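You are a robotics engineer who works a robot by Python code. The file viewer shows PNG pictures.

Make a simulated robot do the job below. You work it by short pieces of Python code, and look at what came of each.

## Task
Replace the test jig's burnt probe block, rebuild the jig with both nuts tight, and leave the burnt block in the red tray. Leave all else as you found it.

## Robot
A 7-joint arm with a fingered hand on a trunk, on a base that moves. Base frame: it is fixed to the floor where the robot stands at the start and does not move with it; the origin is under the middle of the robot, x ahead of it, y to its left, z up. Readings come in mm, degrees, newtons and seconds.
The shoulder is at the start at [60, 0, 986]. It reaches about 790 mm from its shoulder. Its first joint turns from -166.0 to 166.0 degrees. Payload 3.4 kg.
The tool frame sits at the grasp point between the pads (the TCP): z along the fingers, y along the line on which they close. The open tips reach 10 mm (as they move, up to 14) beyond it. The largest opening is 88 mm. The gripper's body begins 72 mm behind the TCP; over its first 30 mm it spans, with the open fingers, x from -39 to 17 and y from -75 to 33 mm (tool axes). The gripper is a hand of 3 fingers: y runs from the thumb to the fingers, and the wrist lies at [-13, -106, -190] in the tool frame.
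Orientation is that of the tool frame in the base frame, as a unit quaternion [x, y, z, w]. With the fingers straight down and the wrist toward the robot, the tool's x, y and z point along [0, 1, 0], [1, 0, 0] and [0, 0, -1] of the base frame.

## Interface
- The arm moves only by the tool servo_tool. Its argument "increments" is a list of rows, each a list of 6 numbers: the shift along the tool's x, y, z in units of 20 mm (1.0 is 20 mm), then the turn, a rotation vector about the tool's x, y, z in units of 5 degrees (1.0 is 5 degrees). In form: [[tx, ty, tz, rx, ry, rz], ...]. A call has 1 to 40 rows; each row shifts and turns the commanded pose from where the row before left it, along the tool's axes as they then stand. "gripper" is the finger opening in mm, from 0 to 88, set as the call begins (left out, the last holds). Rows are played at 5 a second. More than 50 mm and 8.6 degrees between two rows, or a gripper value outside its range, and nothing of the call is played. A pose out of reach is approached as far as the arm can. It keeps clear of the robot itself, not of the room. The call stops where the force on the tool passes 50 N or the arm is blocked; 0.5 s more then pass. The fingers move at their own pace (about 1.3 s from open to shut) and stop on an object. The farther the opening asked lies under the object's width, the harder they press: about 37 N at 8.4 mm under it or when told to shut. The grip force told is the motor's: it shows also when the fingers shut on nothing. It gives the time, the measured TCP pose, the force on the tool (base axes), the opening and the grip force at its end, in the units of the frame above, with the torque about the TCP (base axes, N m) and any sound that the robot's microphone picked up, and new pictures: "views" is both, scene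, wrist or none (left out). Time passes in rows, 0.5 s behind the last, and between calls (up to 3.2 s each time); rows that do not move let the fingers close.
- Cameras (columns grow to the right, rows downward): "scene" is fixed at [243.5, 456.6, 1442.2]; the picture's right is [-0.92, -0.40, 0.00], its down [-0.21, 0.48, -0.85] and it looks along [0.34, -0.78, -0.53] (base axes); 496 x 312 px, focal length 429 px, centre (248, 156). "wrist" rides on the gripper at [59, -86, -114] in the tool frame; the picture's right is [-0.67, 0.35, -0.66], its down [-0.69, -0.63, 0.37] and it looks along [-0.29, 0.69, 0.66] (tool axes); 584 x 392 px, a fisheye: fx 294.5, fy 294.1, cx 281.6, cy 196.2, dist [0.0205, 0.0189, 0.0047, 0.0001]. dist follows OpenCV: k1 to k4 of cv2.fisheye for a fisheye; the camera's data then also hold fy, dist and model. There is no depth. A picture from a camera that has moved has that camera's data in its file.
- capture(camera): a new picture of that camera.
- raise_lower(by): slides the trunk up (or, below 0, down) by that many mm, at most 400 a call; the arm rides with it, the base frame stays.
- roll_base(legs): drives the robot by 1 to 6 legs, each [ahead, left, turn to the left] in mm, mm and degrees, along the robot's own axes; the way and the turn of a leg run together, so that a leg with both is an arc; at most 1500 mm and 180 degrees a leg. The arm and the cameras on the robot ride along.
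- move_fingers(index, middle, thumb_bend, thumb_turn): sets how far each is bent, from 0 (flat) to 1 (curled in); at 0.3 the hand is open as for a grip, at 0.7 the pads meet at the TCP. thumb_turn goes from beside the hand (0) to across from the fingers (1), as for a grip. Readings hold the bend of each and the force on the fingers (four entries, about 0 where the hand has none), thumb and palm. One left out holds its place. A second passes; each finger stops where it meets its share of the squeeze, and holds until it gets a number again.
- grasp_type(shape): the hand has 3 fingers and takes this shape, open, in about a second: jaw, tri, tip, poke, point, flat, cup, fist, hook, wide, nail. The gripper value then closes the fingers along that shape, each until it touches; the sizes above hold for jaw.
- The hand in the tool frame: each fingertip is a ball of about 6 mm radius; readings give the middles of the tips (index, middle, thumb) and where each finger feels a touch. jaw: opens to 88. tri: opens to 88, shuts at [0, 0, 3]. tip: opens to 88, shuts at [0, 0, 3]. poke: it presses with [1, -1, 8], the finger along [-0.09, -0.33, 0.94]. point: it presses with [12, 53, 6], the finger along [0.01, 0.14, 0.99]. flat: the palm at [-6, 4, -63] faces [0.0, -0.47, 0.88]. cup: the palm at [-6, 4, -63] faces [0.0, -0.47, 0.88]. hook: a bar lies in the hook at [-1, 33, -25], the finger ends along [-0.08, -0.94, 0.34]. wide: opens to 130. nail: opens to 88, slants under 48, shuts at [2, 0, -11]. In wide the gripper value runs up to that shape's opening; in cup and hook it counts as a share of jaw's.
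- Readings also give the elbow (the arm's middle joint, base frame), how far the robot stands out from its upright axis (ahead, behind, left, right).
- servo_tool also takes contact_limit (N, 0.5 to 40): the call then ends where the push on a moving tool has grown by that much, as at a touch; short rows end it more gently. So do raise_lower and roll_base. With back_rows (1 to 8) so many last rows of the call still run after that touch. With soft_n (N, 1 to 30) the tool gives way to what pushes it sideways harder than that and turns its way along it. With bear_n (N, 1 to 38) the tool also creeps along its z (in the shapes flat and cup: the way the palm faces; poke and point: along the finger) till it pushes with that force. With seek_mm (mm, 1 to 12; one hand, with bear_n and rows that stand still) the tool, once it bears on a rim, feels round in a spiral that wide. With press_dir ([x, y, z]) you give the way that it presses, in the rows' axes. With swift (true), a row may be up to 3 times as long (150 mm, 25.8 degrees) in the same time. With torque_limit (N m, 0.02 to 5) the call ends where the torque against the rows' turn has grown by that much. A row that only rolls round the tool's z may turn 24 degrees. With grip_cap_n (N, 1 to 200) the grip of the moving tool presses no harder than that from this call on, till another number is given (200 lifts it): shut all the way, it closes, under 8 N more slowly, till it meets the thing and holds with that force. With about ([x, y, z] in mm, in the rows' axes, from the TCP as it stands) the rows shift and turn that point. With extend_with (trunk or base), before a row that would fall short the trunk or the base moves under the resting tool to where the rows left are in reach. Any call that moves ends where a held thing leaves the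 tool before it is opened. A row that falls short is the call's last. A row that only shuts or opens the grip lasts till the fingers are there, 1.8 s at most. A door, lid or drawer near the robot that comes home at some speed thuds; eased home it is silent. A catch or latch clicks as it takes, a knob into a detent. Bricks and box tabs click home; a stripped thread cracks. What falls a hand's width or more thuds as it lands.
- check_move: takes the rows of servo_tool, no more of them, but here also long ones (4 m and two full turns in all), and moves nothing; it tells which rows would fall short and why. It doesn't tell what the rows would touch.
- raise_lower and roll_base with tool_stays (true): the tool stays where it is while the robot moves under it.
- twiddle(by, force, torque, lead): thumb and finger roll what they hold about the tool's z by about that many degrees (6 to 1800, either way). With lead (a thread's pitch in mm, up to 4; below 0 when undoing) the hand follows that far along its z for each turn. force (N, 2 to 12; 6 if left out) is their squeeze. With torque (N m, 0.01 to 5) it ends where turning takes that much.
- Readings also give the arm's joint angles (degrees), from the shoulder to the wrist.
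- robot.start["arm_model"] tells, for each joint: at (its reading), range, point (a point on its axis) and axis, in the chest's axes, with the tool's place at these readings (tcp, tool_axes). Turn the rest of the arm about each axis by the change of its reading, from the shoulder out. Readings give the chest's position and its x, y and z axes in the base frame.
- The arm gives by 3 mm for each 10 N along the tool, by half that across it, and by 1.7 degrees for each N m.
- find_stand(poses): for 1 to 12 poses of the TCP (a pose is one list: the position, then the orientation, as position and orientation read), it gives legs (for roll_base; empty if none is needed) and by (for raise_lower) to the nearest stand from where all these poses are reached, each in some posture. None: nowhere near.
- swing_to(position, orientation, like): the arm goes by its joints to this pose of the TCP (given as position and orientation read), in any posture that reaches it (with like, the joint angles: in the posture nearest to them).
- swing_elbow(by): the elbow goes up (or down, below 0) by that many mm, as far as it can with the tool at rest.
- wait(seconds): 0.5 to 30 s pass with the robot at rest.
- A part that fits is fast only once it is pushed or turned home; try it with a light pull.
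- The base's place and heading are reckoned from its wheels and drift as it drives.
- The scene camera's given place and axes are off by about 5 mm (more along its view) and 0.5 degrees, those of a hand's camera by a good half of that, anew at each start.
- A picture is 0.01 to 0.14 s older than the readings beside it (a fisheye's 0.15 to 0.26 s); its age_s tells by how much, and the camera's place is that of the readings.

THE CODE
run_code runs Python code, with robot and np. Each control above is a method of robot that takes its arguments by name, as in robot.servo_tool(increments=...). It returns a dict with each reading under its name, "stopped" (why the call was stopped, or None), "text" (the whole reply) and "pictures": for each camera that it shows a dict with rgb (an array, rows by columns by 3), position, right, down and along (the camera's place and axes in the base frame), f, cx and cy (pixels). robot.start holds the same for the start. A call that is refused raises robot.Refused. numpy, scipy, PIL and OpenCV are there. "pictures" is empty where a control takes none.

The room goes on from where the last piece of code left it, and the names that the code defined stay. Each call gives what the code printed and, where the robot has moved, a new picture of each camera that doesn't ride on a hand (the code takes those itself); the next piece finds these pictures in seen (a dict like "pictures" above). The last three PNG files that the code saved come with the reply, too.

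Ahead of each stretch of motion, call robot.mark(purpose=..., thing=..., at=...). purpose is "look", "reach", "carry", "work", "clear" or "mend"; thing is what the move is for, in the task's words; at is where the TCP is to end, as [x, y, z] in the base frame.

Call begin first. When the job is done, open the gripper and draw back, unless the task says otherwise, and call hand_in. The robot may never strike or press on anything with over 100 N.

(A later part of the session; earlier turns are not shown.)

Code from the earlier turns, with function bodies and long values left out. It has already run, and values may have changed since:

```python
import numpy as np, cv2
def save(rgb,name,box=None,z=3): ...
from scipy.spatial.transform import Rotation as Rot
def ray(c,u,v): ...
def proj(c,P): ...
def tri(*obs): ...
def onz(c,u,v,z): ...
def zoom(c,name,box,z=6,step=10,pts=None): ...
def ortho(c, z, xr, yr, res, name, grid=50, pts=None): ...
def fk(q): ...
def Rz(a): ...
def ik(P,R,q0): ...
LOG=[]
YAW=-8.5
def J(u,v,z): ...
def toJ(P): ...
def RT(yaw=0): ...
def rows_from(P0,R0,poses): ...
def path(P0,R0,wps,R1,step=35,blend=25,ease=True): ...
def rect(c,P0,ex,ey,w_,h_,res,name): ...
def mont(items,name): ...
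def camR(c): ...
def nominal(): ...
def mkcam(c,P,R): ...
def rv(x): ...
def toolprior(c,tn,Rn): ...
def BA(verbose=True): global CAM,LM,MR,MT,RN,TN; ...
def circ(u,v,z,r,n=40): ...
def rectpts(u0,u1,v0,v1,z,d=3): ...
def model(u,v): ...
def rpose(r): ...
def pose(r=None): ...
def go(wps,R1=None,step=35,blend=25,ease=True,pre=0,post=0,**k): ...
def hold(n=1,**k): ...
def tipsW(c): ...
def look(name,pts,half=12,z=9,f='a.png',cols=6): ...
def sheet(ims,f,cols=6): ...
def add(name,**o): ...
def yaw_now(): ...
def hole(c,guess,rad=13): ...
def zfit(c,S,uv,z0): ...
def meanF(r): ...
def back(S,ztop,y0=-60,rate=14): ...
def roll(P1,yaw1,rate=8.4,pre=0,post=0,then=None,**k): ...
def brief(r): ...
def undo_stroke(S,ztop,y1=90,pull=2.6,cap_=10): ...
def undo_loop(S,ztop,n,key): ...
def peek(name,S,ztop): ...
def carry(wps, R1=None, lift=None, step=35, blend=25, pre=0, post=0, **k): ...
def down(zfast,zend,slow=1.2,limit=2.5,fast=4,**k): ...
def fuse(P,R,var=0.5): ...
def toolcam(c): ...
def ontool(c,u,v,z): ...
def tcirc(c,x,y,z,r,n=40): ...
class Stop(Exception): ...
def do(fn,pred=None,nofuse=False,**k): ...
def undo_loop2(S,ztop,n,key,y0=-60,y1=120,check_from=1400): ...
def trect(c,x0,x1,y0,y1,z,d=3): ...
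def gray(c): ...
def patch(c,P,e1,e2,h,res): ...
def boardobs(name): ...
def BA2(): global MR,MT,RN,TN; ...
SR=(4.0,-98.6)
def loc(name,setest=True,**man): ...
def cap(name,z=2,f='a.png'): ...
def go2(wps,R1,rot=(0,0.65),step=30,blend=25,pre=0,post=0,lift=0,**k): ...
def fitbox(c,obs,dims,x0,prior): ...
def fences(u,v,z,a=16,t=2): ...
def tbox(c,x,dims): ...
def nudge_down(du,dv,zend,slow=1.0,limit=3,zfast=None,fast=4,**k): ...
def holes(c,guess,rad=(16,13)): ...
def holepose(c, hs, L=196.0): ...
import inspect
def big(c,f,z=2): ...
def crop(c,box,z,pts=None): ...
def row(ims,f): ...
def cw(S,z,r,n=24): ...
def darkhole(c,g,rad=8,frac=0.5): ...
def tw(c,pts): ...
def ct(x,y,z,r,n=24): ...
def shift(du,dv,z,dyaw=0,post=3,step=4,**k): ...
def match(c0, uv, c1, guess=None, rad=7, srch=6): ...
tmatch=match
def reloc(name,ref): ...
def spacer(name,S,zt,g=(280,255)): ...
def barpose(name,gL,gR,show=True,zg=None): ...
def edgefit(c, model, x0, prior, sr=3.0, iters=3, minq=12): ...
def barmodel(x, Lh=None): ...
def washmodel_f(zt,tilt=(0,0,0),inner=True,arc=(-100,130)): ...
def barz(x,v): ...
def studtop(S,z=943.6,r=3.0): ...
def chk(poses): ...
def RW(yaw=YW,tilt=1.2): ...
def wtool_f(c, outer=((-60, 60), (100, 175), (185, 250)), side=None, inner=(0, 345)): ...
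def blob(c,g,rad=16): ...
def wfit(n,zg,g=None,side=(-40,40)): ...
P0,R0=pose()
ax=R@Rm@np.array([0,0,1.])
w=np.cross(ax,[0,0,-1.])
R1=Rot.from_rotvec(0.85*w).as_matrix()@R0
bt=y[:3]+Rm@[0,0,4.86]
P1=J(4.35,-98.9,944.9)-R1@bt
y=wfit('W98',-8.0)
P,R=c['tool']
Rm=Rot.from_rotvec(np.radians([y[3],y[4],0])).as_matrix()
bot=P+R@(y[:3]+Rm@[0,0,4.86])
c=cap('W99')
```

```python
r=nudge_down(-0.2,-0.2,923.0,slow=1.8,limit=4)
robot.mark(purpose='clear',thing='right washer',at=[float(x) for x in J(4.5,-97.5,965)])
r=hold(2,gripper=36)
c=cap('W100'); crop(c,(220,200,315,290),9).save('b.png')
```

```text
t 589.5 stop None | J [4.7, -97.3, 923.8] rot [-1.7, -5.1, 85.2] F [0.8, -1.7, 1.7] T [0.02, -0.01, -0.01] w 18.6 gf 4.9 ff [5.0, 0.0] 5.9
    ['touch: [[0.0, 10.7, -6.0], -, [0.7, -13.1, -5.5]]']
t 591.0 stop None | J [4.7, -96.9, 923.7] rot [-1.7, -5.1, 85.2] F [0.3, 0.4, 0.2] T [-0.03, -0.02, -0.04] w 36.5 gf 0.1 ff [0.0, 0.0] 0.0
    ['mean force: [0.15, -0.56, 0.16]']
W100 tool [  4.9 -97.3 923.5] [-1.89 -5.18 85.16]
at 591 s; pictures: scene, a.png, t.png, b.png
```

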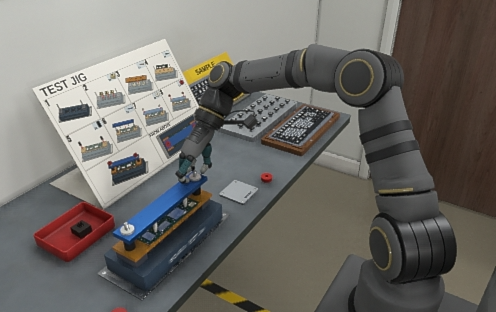

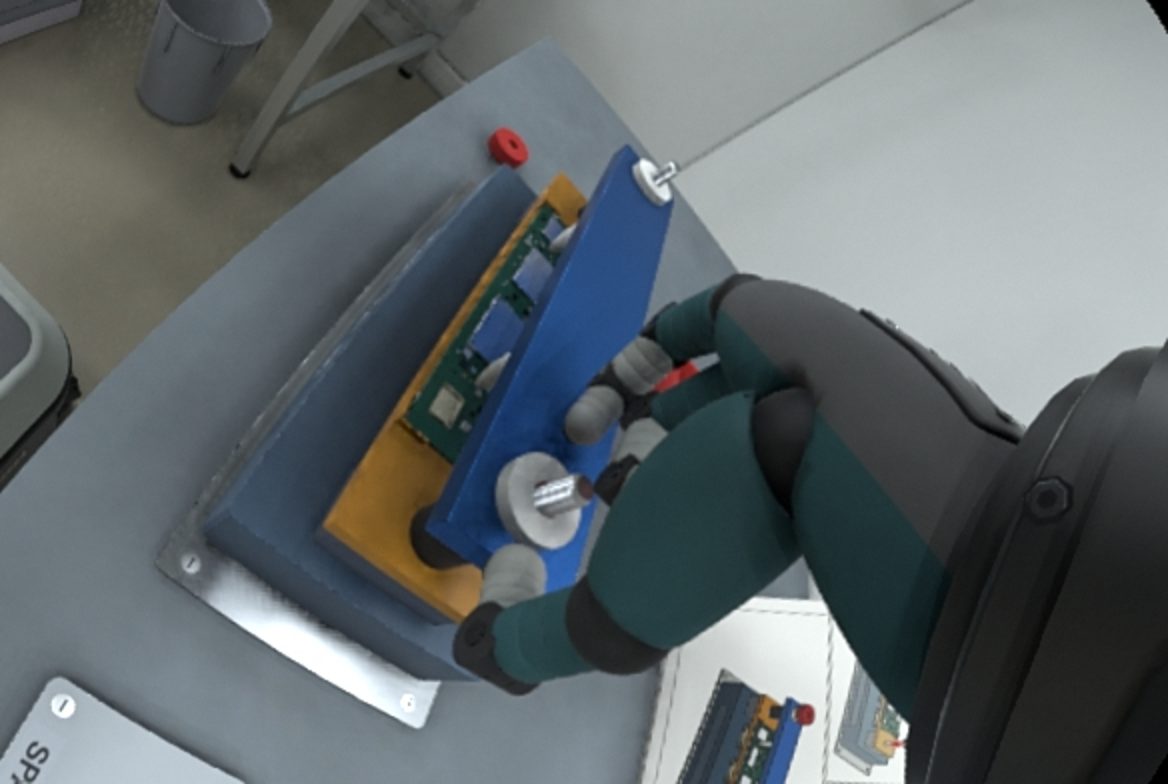

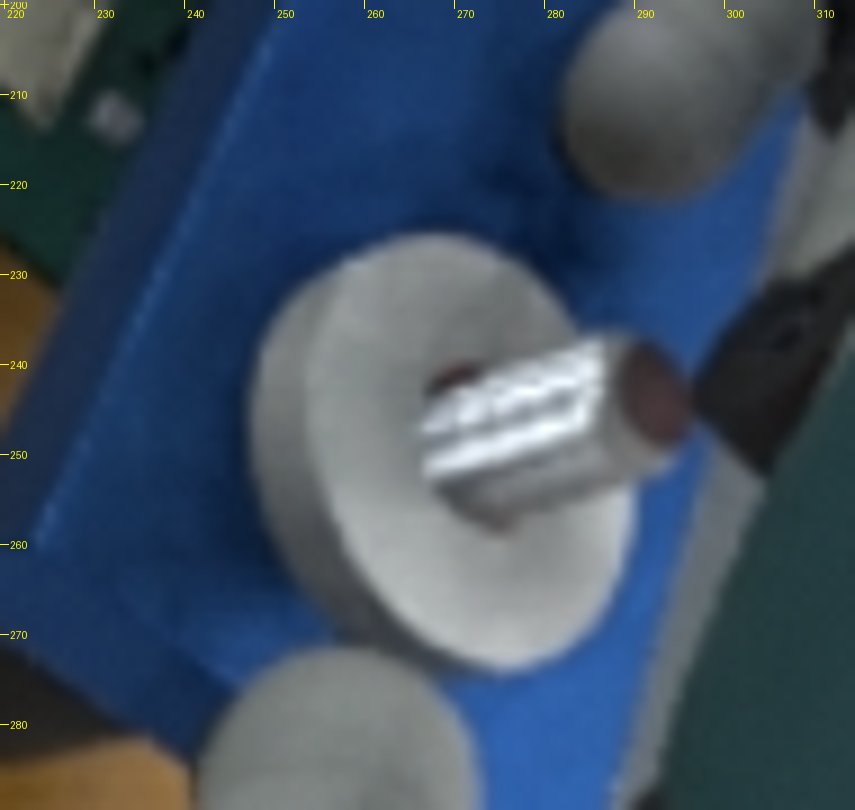

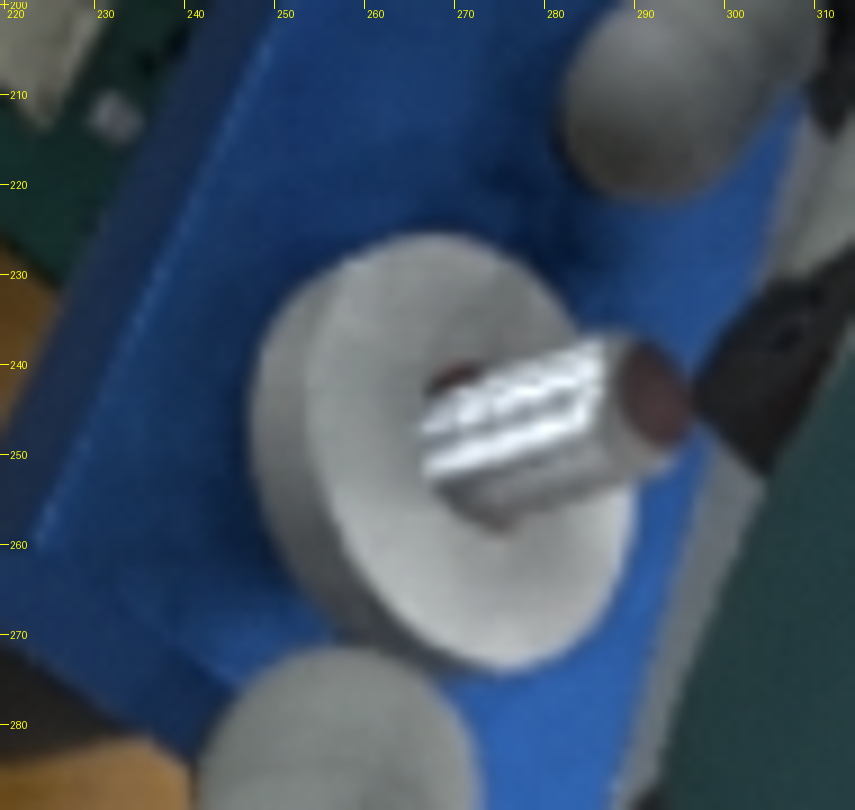

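```python
for i,(fn,k,r) in enumerate(LOG[:56]):
    if 3<=i<=21 or 31<=i<=55:
        kk={a:(b if a!='increments' else len(b)) for a,b in k.items()}
        yw=np.degrees(Rot.from_matrix(Rot.from_quat(r['orientation']).as_matrix()@RT().T).as_rotvec()[2])
        print(i,fn[:5],kk,'t',r['t'],'J',toJ(r['position']),round(yw,1),'w',r['grip_width'],'gf',r['grasp_force'],'F',r.get('mean force',r['wrist_force']),'T',r['wrist_torque'],(r['stopped'] or '')[:110],r.get('sound',''))
print(LOG[4][2]['text']); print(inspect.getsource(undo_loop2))
for n,g in [('W81',(160,202)),('W82',(179,184))]:
    h,a=hole(CAM[n],g); print(n,h,a,toJ(onz(CAM[n],*h,835)))
h1,_=hole(CAM['W81'],(160,202)); h2,_=hole(CAM['W82'],(179,184)); p,e=tri((CAM['W81'],*h1),(CAM['W82'],*h2)); print(toJ(p),e)
```

```text
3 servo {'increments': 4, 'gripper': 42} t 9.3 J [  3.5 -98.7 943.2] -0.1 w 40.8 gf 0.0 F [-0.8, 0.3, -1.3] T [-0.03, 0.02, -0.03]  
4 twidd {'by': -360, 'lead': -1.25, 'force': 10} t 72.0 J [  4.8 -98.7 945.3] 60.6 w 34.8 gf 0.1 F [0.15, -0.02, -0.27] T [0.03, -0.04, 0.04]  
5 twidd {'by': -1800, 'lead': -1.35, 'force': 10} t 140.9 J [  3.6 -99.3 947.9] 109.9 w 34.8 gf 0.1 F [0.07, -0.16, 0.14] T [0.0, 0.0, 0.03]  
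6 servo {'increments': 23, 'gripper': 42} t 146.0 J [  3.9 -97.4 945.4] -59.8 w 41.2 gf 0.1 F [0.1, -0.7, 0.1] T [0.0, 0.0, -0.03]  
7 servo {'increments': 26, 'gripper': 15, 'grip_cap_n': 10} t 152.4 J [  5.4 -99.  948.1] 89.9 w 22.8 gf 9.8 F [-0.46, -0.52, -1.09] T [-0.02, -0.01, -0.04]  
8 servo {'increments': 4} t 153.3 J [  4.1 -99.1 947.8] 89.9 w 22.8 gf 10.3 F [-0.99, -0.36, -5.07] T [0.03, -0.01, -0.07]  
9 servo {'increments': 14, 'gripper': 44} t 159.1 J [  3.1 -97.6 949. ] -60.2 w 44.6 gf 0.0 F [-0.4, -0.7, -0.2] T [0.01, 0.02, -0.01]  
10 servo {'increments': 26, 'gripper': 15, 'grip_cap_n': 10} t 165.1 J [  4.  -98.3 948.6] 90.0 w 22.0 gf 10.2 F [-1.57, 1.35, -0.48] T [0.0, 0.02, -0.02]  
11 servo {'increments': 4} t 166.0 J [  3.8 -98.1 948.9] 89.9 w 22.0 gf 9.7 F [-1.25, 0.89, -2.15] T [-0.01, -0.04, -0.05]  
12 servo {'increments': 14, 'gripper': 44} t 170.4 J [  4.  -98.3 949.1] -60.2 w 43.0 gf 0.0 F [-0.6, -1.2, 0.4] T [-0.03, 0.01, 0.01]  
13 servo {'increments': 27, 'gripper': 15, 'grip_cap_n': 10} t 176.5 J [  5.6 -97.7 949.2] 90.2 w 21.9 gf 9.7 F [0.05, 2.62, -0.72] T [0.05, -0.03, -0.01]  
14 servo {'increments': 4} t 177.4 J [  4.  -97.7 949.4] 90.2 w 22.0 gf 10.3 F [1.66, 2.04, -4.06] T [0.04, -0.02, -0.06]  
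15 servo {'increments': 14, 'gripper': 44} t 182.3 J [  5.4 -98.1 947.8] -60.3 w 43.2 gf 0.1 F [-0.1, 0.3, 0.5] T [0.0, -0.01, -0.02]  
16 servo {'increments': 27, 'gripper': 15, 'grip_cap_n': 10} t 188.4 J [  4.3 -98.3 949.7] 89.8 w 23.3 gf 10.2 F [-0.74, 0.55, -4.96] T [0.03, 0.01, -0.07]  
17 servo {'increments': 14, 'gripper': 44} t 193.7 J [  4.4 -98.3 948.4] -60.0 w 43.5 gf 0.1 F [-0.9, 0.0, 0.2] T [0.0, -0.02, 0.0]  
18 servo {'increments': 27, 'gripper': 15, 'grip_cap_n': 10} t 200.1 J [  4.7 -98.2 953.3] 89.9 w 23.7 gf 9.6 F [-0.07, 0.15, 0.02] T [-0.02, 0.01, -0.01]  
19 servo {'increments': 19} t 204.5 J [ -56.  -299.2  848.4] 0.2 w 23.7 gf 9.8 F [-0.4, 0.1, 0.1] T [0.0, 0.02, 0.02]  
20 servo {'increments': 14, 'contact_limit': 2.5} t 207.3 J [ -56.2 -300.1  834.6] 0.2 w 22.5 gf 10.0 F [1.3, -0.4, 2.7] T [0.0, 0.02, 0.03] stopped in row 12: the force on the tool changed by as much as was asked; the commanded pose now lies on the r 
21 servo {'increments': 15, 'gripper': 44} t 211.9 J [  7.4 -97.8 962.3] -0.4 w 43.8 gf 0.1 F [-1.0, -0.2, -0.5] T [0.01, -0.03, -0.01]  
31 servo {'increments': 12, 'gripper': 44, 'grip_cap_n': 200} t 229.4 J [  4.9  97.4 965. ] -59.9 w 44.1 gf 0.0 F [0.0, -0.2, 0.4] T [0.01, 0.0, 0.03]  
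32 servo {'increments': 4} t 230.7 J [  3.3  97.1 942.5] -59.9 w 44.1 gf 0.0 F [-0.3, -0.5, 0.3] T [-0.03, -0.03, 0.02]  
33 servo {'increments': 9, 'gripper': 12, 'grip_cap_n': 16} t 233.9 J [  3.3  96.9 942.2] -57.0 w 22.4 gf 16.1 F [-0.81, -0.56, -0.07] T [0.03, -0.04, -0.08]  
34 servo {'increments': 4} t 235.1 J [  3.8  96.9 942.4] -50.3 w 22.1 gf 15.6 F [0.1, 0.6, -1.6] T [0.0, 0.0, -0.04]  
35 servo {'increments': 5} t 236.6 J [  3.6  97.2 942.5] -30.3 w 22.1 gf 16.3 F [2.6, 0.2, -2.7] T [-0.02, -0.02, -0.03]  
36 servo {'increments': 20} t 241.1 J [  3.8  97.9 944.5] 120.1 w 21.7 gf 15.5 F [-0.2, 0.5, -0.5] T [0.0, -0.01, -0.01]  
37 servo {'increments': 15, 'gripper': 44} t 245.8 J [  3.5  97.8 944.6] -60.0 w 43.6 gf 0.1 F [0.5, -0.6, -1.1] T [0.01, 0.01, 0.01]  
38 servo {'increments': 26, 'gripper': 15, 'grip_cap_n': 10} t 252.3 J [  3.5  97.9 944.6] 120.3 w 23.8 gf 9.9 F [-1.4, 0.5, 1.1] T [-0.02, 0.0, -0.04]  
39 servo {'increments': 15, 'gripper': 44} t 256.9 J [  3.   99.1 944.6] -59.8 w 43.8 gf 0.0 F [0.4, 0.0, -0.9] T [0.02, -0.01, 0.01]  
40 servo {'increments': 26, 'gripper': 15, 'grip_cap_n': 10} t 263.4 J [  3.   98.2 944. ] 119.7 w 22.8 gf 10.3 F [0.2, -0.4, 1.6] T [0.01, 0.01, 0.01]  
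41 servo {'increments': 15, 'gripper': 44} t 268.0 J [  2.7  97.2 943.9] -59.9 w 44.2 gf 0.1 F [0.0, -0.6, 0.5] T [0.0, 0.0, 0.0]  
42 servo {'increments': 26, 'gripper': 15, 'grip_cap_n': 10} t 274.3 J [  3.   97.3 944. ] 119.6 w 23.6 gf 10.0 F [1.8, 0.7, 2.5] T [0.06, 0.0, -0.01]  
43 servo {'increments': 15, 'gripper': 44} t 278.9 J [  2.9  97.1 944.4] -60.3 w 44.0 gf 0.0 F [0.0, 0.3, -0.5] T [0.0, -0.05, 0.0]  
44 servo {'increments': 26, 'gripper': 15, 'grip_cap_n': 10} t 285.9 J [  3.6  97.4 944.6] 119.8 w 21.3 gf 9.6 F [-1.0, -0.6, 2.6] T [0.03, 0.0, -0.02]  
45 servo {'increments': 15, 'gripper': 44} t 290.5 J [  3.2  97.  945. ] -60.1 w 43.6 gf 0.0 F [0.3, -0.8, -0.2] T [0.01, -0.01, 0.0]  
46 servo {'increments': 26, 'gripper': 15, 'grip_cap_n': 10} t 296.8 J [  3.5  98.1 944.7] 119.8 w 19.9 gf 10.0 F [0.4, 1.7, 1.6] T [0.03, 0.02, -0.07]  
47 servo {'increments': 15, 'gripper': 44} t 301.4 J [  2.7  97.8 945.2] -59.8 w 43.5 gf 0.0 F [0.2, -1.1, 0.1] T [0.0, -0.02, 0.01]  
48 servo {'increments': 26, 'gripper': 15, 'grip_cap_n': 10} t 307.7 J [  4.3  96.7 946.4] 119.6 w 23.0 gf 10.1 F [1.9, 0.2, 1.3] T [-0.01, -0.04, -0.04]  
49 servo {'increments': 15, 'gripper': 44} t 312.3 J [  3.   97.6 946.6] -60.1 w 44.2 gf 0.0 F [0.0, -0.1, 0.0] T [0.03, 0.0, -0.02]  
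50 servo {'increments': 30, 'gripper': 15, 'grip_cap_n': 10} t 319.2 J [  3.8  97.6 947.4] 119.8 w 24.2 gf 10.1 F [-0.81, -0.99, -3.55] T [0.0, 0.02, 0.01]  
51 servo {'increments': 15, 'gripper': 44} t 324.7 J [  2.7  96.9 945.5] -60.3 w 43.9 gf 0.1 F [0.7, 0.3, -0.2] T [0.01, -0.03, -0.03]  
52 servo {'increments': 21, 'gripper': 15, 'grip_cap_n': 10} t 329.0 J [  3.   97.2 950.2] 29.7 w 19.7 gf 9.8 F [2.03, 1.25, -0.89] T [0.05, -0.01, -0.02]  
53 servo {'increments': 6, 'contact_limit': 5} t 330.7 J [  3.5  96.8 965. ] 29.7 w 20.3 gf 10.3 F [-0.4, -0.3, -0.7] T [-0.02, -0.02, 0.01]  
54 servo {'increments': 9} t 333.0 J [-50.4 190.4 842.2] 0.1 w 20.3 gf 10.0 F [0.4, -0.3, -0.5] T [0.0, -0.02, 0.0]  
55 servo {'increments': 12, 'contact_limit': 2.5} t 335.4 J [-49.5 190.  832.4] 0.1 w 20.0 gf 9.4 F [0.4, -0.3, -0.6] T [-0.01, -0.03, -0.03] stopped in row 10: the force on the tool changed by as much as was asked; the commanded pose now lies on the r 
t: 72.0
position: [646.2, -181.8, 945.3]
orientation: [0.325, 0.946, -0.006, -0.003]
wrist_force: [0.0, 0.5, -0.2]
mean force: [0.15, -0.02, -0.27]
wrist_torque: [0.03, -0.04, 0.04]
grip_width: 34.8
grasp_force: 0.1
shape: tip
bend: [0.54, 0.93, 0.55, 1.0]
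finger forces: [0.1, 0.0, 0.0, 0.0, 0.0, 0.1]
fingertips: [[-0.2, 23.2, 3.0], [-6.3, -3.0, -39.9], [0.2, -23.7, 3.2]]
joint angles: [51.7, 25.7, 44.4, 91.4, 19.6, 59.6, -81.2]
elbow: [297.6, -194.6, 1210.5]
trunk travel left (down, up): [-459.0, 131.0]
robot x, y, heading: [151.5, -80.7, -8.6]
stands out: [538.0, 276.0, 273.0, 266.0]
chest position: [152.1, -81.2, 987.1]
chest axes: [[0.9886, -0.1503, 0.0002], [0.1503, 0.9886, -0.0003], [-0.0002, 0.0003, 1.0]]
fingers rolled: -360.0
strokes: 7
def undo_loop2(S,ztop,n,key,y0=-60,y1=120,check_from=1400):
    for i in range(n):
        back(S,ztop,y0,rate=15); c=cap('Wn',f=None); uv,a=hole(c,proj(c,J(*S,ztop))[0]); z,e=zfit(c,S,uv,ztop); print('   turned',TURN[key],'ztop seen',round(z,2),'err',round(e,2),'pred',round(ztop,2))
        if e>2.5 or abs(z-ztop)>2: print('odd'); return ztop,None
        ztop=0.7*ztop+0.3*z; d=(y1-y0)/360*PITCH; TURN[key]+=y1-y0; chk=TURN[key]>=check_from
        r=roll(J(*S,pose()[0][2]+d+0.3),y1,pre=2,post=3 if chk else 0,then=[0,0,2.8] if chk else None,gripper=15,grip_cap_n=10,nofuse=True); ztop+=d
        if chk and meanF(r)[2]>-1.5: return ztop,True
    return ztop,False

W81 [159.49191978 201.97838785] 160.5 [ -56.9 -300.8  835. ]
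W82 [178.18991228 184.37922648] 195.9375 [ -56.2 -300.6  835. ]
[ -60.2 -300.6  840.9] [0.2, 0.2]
at 591 s; pictures: none, as the robot has not moved
```

```python
chk([(J(4.5,-97,962),RT(85)),(J(-40,-260,945),RT(90)),(J(-56.6,-300.7,880),RT(90)),(J(-56.6,-300.7,833),RT(90)),(J(-50,-290,960),RT(90)),(J(4,-98.6,960),RT(90))]+[(J(4,-98.6,946),RT(a)) for a in (90,105,120,135)])
chk([(J(4,-98.6,946),RT(a)) for a in (85,60,30,0,-30,-60,-75,-90,-105)])
print(robot.start['arm_model'])
```

```text
every row is in reach
fingertips at the last pose, as now bent (base frame): [[631.0, -163.0, 955.0], [653.0, -180.0, 985.0], [660.0, -202.0, 957.0]]
every row is in reach
fingertips at the last pose, as now bent (base frame): [[637.0, -204.0, 955.0], [640.0, -176.0, 985.0], [657.0, -159.0, 957.0]]
{'at': [60.81, -6.28, -13.65, 100.64, 35.01, 76.94, -80.05], 'range': [[-164.0, 164.0], [-84.0, 118.0], [-147.0, 147.0], [2.0, 147.0], [-164.0, 164.0], [-115.0, 115.0], [-172.0, 172.0]], 'point': [[60.7, -0.1, -153.2], [60.8, -0.1, 0.3], [56.7, 7.3, 78.0], [56.2, -8.2, 262.8], [83.0, -106.4, 289.0], [140.1, -309.0, 272.2], [182.2, -309.0, 216.3]], 'axis': [[-0.0008, 0.0001, -1.0], [0.873, 0.4878, -0.0006], [-0.0525, 0.0953, 0.9941], [0.9628, 0.2692, 0.0251], [0.2704, -0.9595, -0.0794], [0.787, 0.1727, 0.5922], [0.6012, 0.0001, -0.7991]], 'slides': [False, False, False, False, False, False, False], 'tcp': [245.8, -296.3, 82.3], 'tool_axes': [[0.0, 1.0, 0.0001], [1.0, 0.0, -0.0007], [-0.0007, 0.0001, -1.0]]}
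at 591 s; pictures: scene
```

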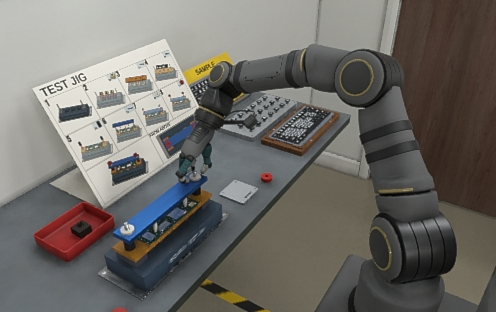

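```python
r=go([J(4.5,-97.5,962)],R1=RT(87),step=14)
robot.mark(purpose='reach',thing='right nut',at=[float(x) for x in J(-56.6,-300.7,833.6)])
r=do('grasp_type',shape='tip')
r=go([J(-35,-235,962),J(-56.6,-300.7,915),J(-56.6,-300.7,852)],R1=RT(90),step=32,blend=25,post=3,gripper=44,grip_cap_n=200)
c=cap('W101')
```

```text
t 592.3 stop None | J [4.0, -96.3, 962.4] rot [-0.3, -0.1, 87.0] F [1.0, 0.2, -0.7] T [0.0, -0.03, 0.01] w 36.6 gf 0.0 ff [0.1, 0.0] 0.1
t 593.2 stop None | J [4.0, -96.4, 962.3] rot [-0.2, -0.2, 87.0] F [0.1, -0.4, 0.4] T [-0.01, 0.01, -0.02] w 81.0 gf 0.1 ff [0.1, 0.0] 0.0
t 596.2 stop None | J [-55.0, -302.4, 850.3] rot [-0.4, 0.0, 89.8] F [0.4, 0.1, 0.6] T [0.04, 0.01, 0.01] w 43.3 gf 0.1 ff [0.1, 0.1] 0.0
    ['mean force: [0.24, -0.19, -0.28]']
W101 tool [ -55.8 -301.9  851.1] [-0.08 -0.01 89.94]
at 596 s; pictures: scene, a.png
```

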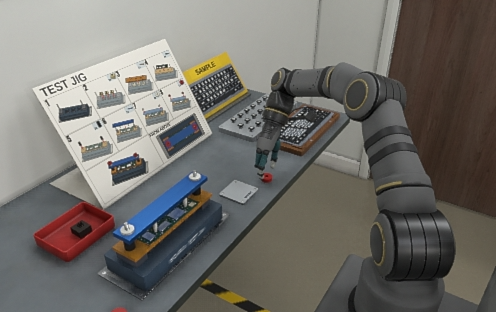

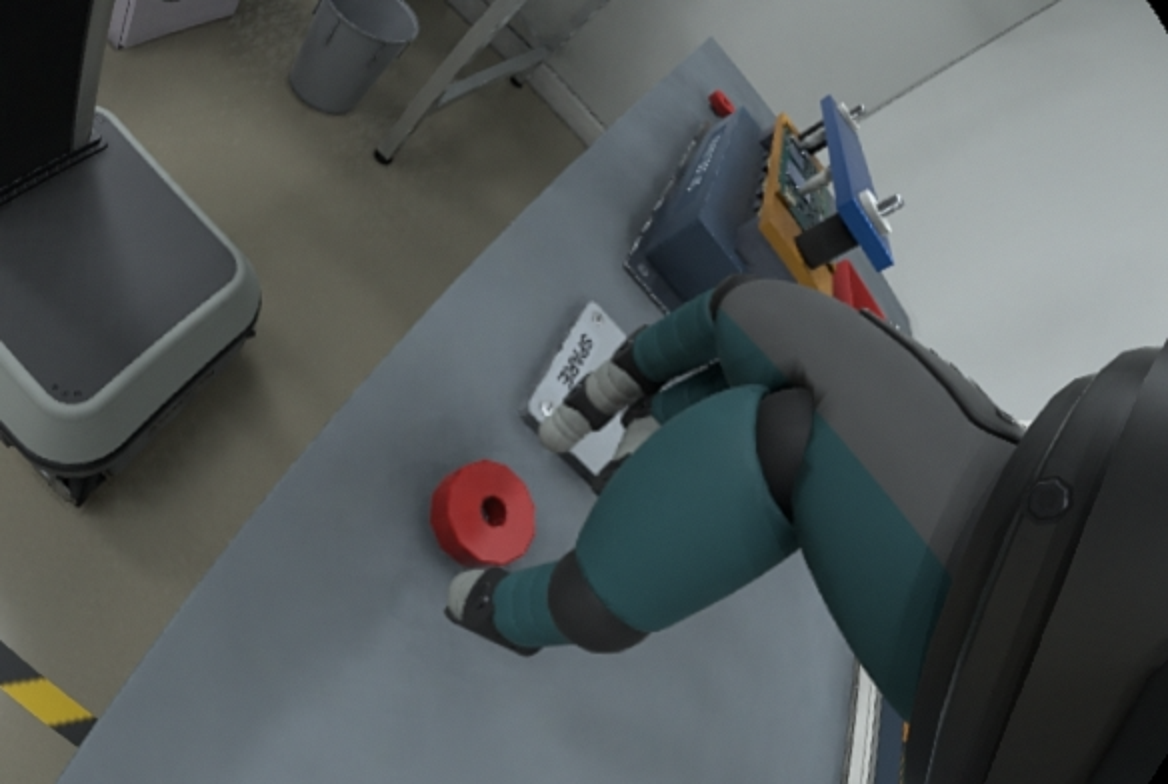

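```python
c=loc('W101',sB=(298.3,159.0),sC=(273.5,204.5)) if False else CAM['W101']
crop(c,(205,220,285,300),10).save('a.png')
print(proj(c,[LM[k] for k in ['sB','sC','jNR']]).round(1))
row([crop(c,(285,145,315,175),10,[LM['sB']]),crop(c,(258,190,288,220),10,[LM['sC']]),crop(c,(306,120,336,150),10,[LM['jNR']])],'b.png')
h,a=hole(c,(246,255)); print(h,a,toJ(onz(c,*h,835)))
p,e=tri((CAM['W81'],*h1),(CAM['W82'],*h2),(c,*h)); print(toJ(p),e)
```

```text
[[297.5 159.7]
 [273.  203.6]
 [320.  135.9]]
[245.85140474 254.93985953] 142.375 [ -56.3 -300.2  835. ]
[ -56.8 -300.7  835.6] [0.4, 0.2, 0.2]
at 596 s; pictures: a.png, t.png, b.png
```

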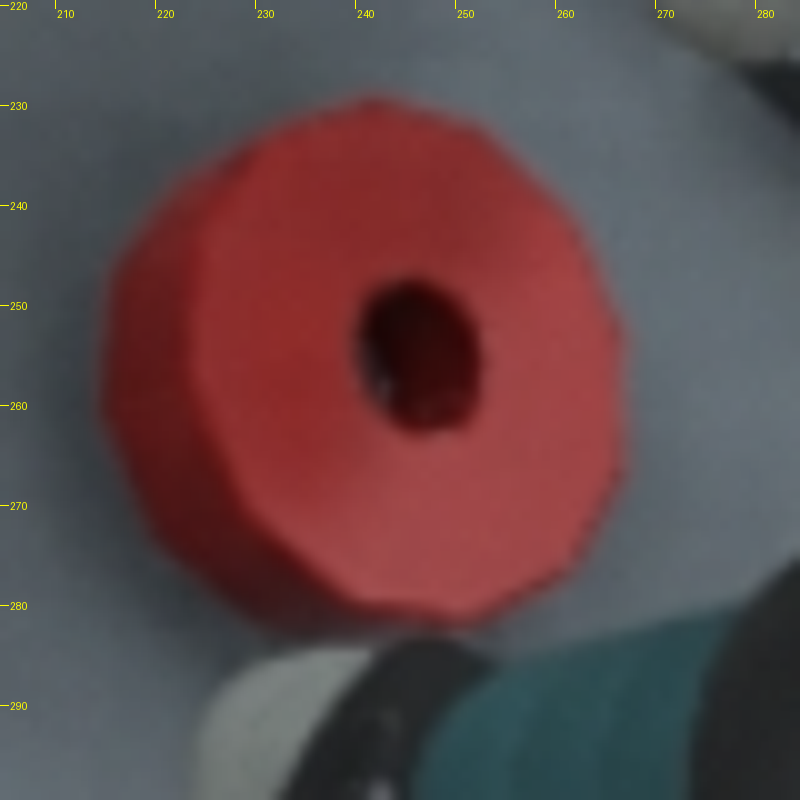

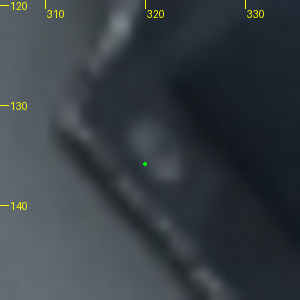

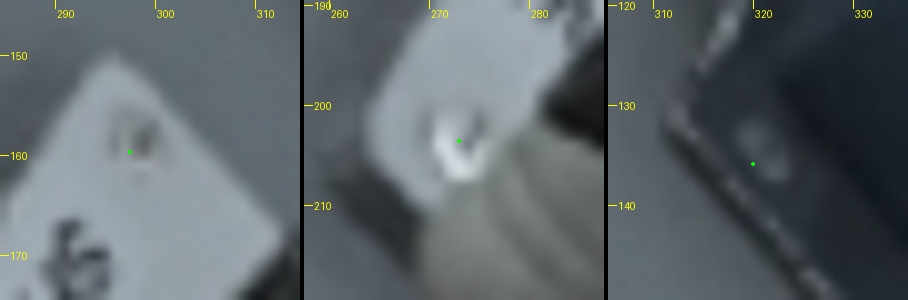

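```python
def nutmodel_f(c,top=((75,300),),bot=((-50,30),),hole=True,Rn=None):
    # tool frame: x,y,z of top centre, tilt x,y, phase (deg of a corner), circumradius, head height, hole radius
    P,R=c['tool']
    def m(x,ph0):
        Rm=Rot.from_rotvec(np.radians([x[3],x[4],0])).as_matrix(); p=[];q=[]
        for arcs,dz in((top,0),(bot,x[7])):
            for a0,a1 in arcs:
                for k in range(-12,24):
                    for f in (0.2,0.4,0.6,0.8):
                        if not a0<=ph0+30*(k+f)<=a1: continue
                        A,B=[x[6]*np.array([np.cos(t),np.sin(t),0]) for t in np.radians([x[5]+30*k,x[5]+30*k+30])]
                        p.append(A+(B-A)*f+[0,0,dz]); q.append(A+(B-A)*(f+.01)+[0,0,dz])
        if hole:
            for t in np.radians(np.arange(*(hole if hole is not True else (0,360)),15.)):
                p.append(np.array([x[8]*np.cos(t),x[8]*np.sin(t),0])); q.append(np.array([x[8]*np.cos(t+.01),x[8]*np.sin(t+.01),0]))
        f=lambda a:np.array([P+R@(Rm@v+x[:3]) for v in a]); return f(p),f(q)
    return m
c=CAM['W101']; P,R=c['tool']
cs=[(242,229.3),(252.3,232.6),(262,241.5),(267,253.7),(266.8,267),(261.2,277),(251,282),(239.5,279.3),(229,270.5),(223.5,256.5)]
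z0=(R.T@(J(-56.5,-300.5,835.3)-P))[2]; n0=ontool(c,*h,z0); print(n0)
ang=[np.degrees(np.arctan2(*(ontool(c,*u,z0)-n0)[[1,0]]))%30 for u in cs]; print(np.round(ang,1),[round(float(np.linalg.norm(ontool(c,*u,z0)-n0)),1) for u in cs])
ph=np.degrees(np.angle(np.mean(np.exp(1j*np.radians(ang)*12))))/12
mm=nutmodel_f(c,top=((0,240),(-60,0)),bot=((-60,20),))
xn=edgefit(c,lambda x:mm(x,ph),[*n0,0,0,ph,15,10,4.3],[3,3,0.3,.3,.3,5,1,1,1],minq=4)
crop(c,(205,220,285,300),10,mm(xn,ph)[0]).save('a.png')
```

```text
[ 0.7  1.5 15.8]
[19.4 17.5 18.4 17.9 18.3 17.1 17.1 15.9 15.7 16.7] [14.8, 14.8, 15.2, 15.2, 15.3, 15.3, 15.1, 14.7, 14.8, 14.4]
  n 71 / 74 med 0.1 x [  0.21   1.69  15.8    0.03   0.03 -12.09  14.97   9.6    4.29] sd [0.13 0.2  0.3  0.26 0.26 0.98 0.06 0.17 0.04]
at 596 s; pictures: t.png, a.png
```

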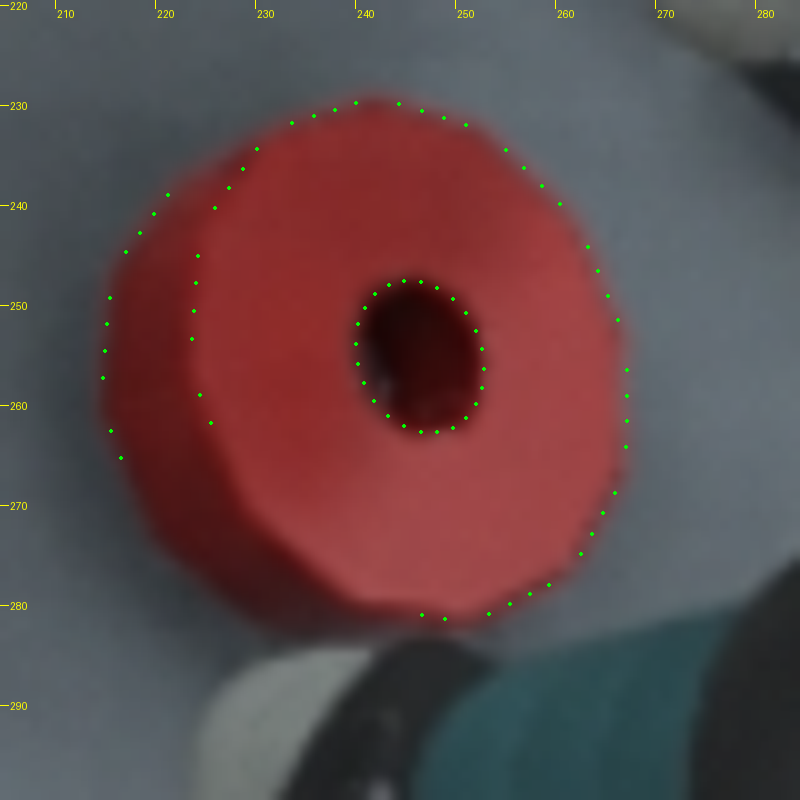

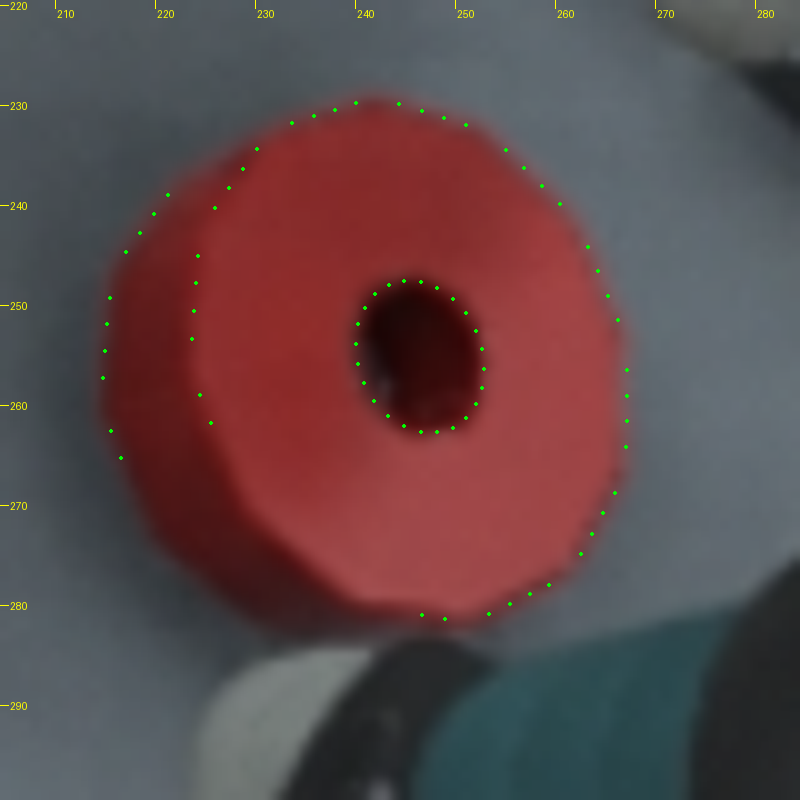

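```python
P0,R0=pose()
r=go([P0+R0@np.array([0.4,2.2,8]),P0+R0@np.array([0.4,2.2,17.2])],R1=R0,step=6,blend=3)
r=hold(5,gripper=15,grip_cap_n=10)
c=cap('W102',f='b.png')
assert 18<r['grip_width']<30
robot.mark(purpose='carry',thing='right nut, onto the right stud',at=[float(x) for x in J(*SR,948)])
r=carry([J(-50,-285,925),J(-8,-160,978),J(4.1,-98.3,978),J(4.1,-98.3,962)],RT(100),lift=16,step=28,blend=20,post=3)
c=cap('W103')
```

```text
t 597.4 stop None | J [-56.4, -299.7, 833.9] rot [-0.4, 0.0, 89.8] F [0.8, -0.5, 0.6] T [0.02, 0.02, -0.03] w 43.3 gf 0.0 ff [0.0, 0.1] 0.1
t 599.3 stop None | J [-56.4, -299.7, 833.7] rot [-0.4, 0.0, 89.8] F [0.8, 0.2, -0.1] T [-0.01, 0.03, -0.01] w 24.4 gf 10.2 ff [8.4, 0.0] 8.3
    ['mean force: [-0.01, 0.14, -0.02]', 'touch: [[1.8, 14.4, 3.1], -, [-1.0, -14.0, 1.3]]']
W102 tool [ -56.1 -300.   833.8] [-0.17 -0.01 89.87]
t 603.2 stop None | J [3.1, -97.4, 961.7] rot [0.3, -0.1, 100.1] F [0.6, 1.2, 0.2] T [0.01, -0.01, 0.01] w 24.4 gf 10.0 ff [8.5, 0.0] 8.3
    ['mean force: [0.41, 0.21, -0.29]', 'touch: [[1.1, 13.9, 3.6], -, [-1.0, -13.3, 2.5]]']
W103 tool [  3.4 -98.1 961.3] [  0.06  -0.03 100.02]
at 603 s; pictures: scene, b.png, a.png
```

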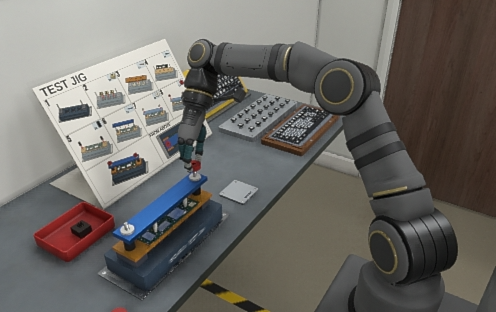

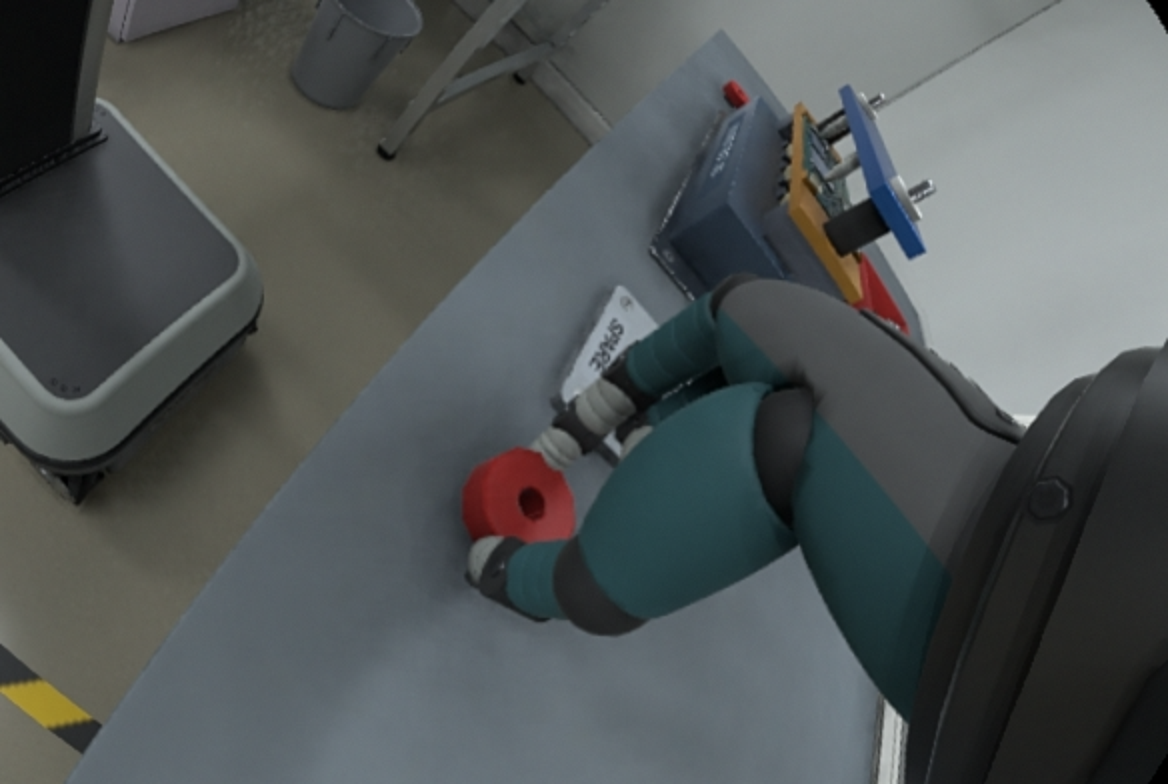

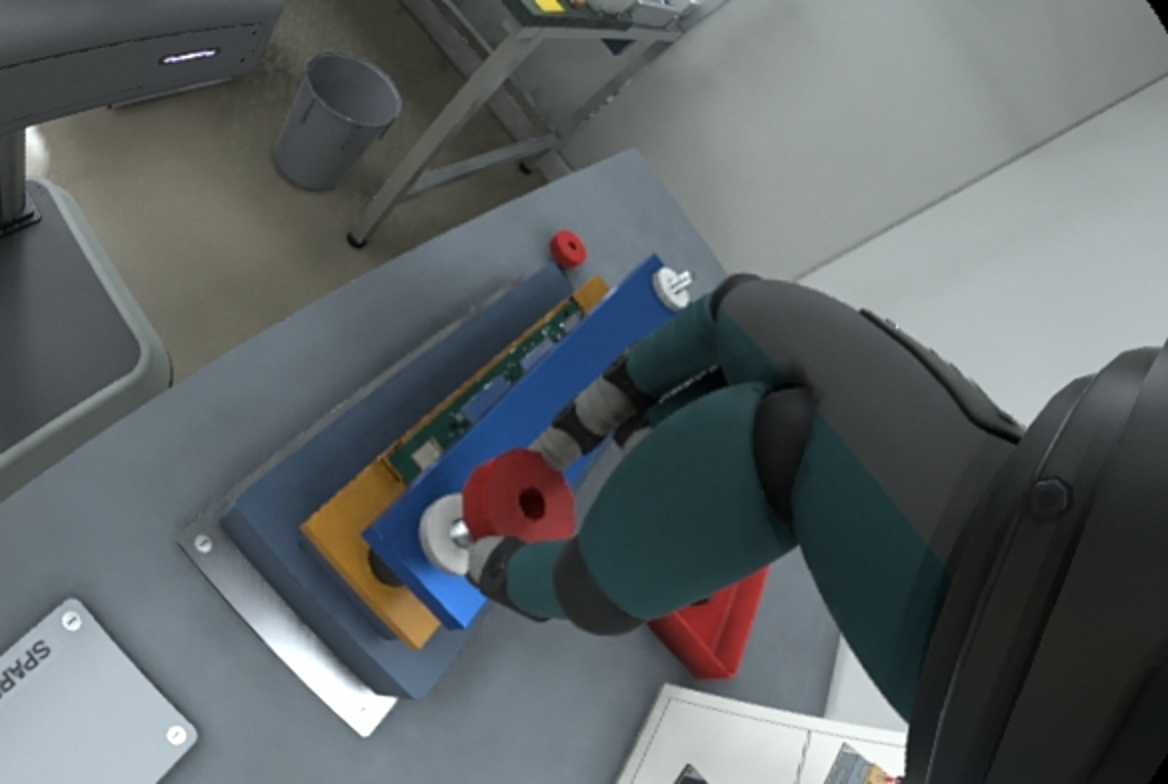

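```python
c=CAM['W103']
ks=['jNR','sA','sB','tL']; pp=proj(c,[LM[k] for k in ks]); print(pp.round(1))
row([crop(c,(int(u)-14,int(v)-14,int(u)+14,int(v)+14),10,[LM[k]]) for k,(u,v) in zip(ks,pp)],'a.png')
def nfit(n,zg=-1.5,g=(265.5,251.5),ph=17.5,f='b.png',extra=[],zsd=0.6,tsd=4):
    cc=CAM[n]; h,a=hole(cc,g); n0=ontool(cc,*h,zg)
    mm=nutmodel_f(cc,top=((-35,65),(120,200)),bot=((-60,20),))
    x=edgefit(cc,lambda x:mm(x,ph),[*n0,0,0,ph,14.97,9.6,4.29],[3,3,zsd,tsd,tsd,5,.02,.05,.02],minq=4,iters=4)
    crop(cc,(205,215,300,295),9,list(mm(x,ph)[0])+list(extra)).save(f); return x
x2=nfit('W102',tsd=0.3); x3=nfit('W103')
```

```text
[[102.  270.6]
 [ 89.3 365.8]
 [ 36.9 309.1]
 [345.9 136.4]]
  n 55 / 57 med 0.11 x [-0.37 -0.46 -1.73  0.19  0.13 12.92 14.97  9.61  4.28] sd [0.13 0.21 0.29 0.36 0.27 1.12 0.02 0.05 0.02]
  n 54 / 57 med 0.12 x [-0.25 -0.79 -2.28  2.26  1.02 13.36 14.97  9.67  4.28] sd [0.21 0.34 0.45 0.63 0.45 1.2  0.02 0.14 0.02]
at 603 s; pictures: a.png, t.png, b.png
```

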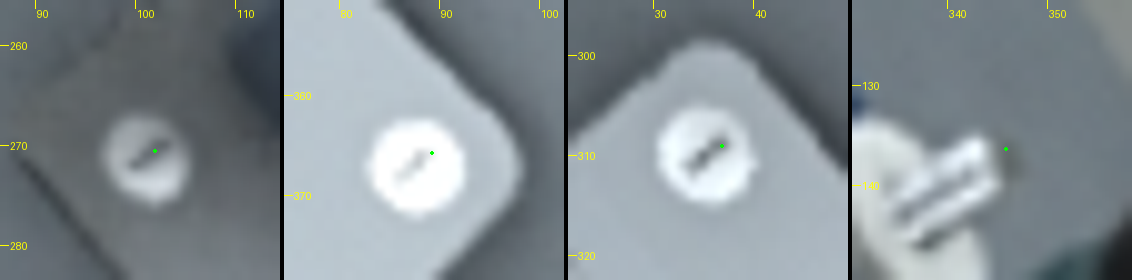

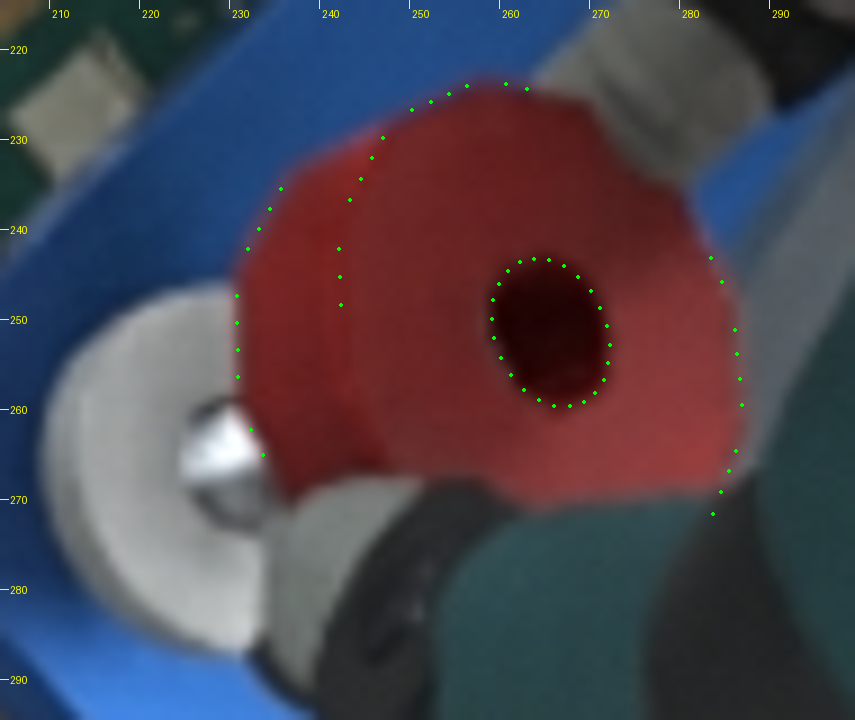

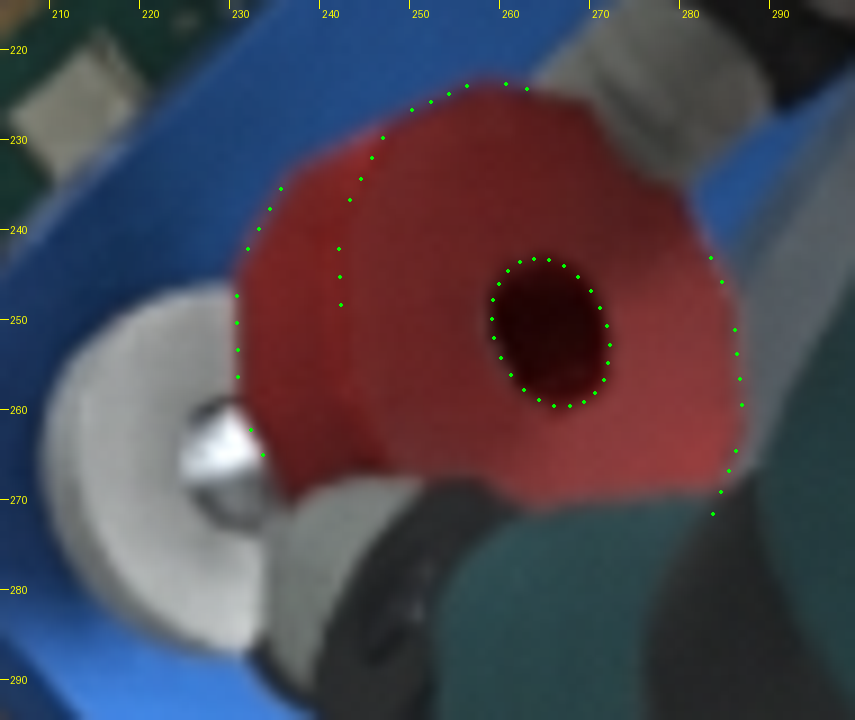

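```python
c=loc('W103',jNR=(101.1,271.4),sA=(87.8,367.1),sB=(35.4,310.1),tL=(345.4,137.1))
def nutrep(n,S,x):
    P,R=CAM[n]['tool']; Rm=Rot.from_rotvec(np.radians([x[3],x[4],0])).as_matrix()
    b=x[:3]+Rm@[0,0,14.7]; print('hub bottom',toJ(P+R@b),'top',toJ(P+R@x[:3]),'axis',(Rz(-YAW)@R@Rm@[0,0,1]).round(3)); return b,Rm
x3=nfit('W103',ph=13,extra=cw(SR,929.9,12)+cw(SR,929.9,4,12))
b3,Rm3=nutrep('W103',SR,x3)
print(tmatch(CAM['W102'],(265,251),c,rad=11,srch=3),tmatch(CAM['W102'],(240,240),c,rad=9,srch=3))
```

```text
W103 loc n 5 d [ 0.11  1.38  0.17  0.05 -0.01  0.14] sd [0.22 0.26 0.33] rms 0.28 -> [  3.3 -96.7 961.5] [  0.09  -0.08 100.16]
  n 57 / 60 med 0.11 x [-0.54 -0.32 -1.69  1.72  1.15 13.08 14.97  9.94  4.29] sd [0.18 0.3  0.4  0.57 0.41 1.14 0.02 0.15 0.02]
hub bottom [  3.7 -97.4 948.5] top [  3.9 -96.9 963.2] axis [-0.015 -0.031 -0.999]
(array([265.25, 251.  ]), 0.9764737486839294) (array([240.  , 239.75]), 0.806635856628418)
at 603 s; pictures: t.png, b.png
```

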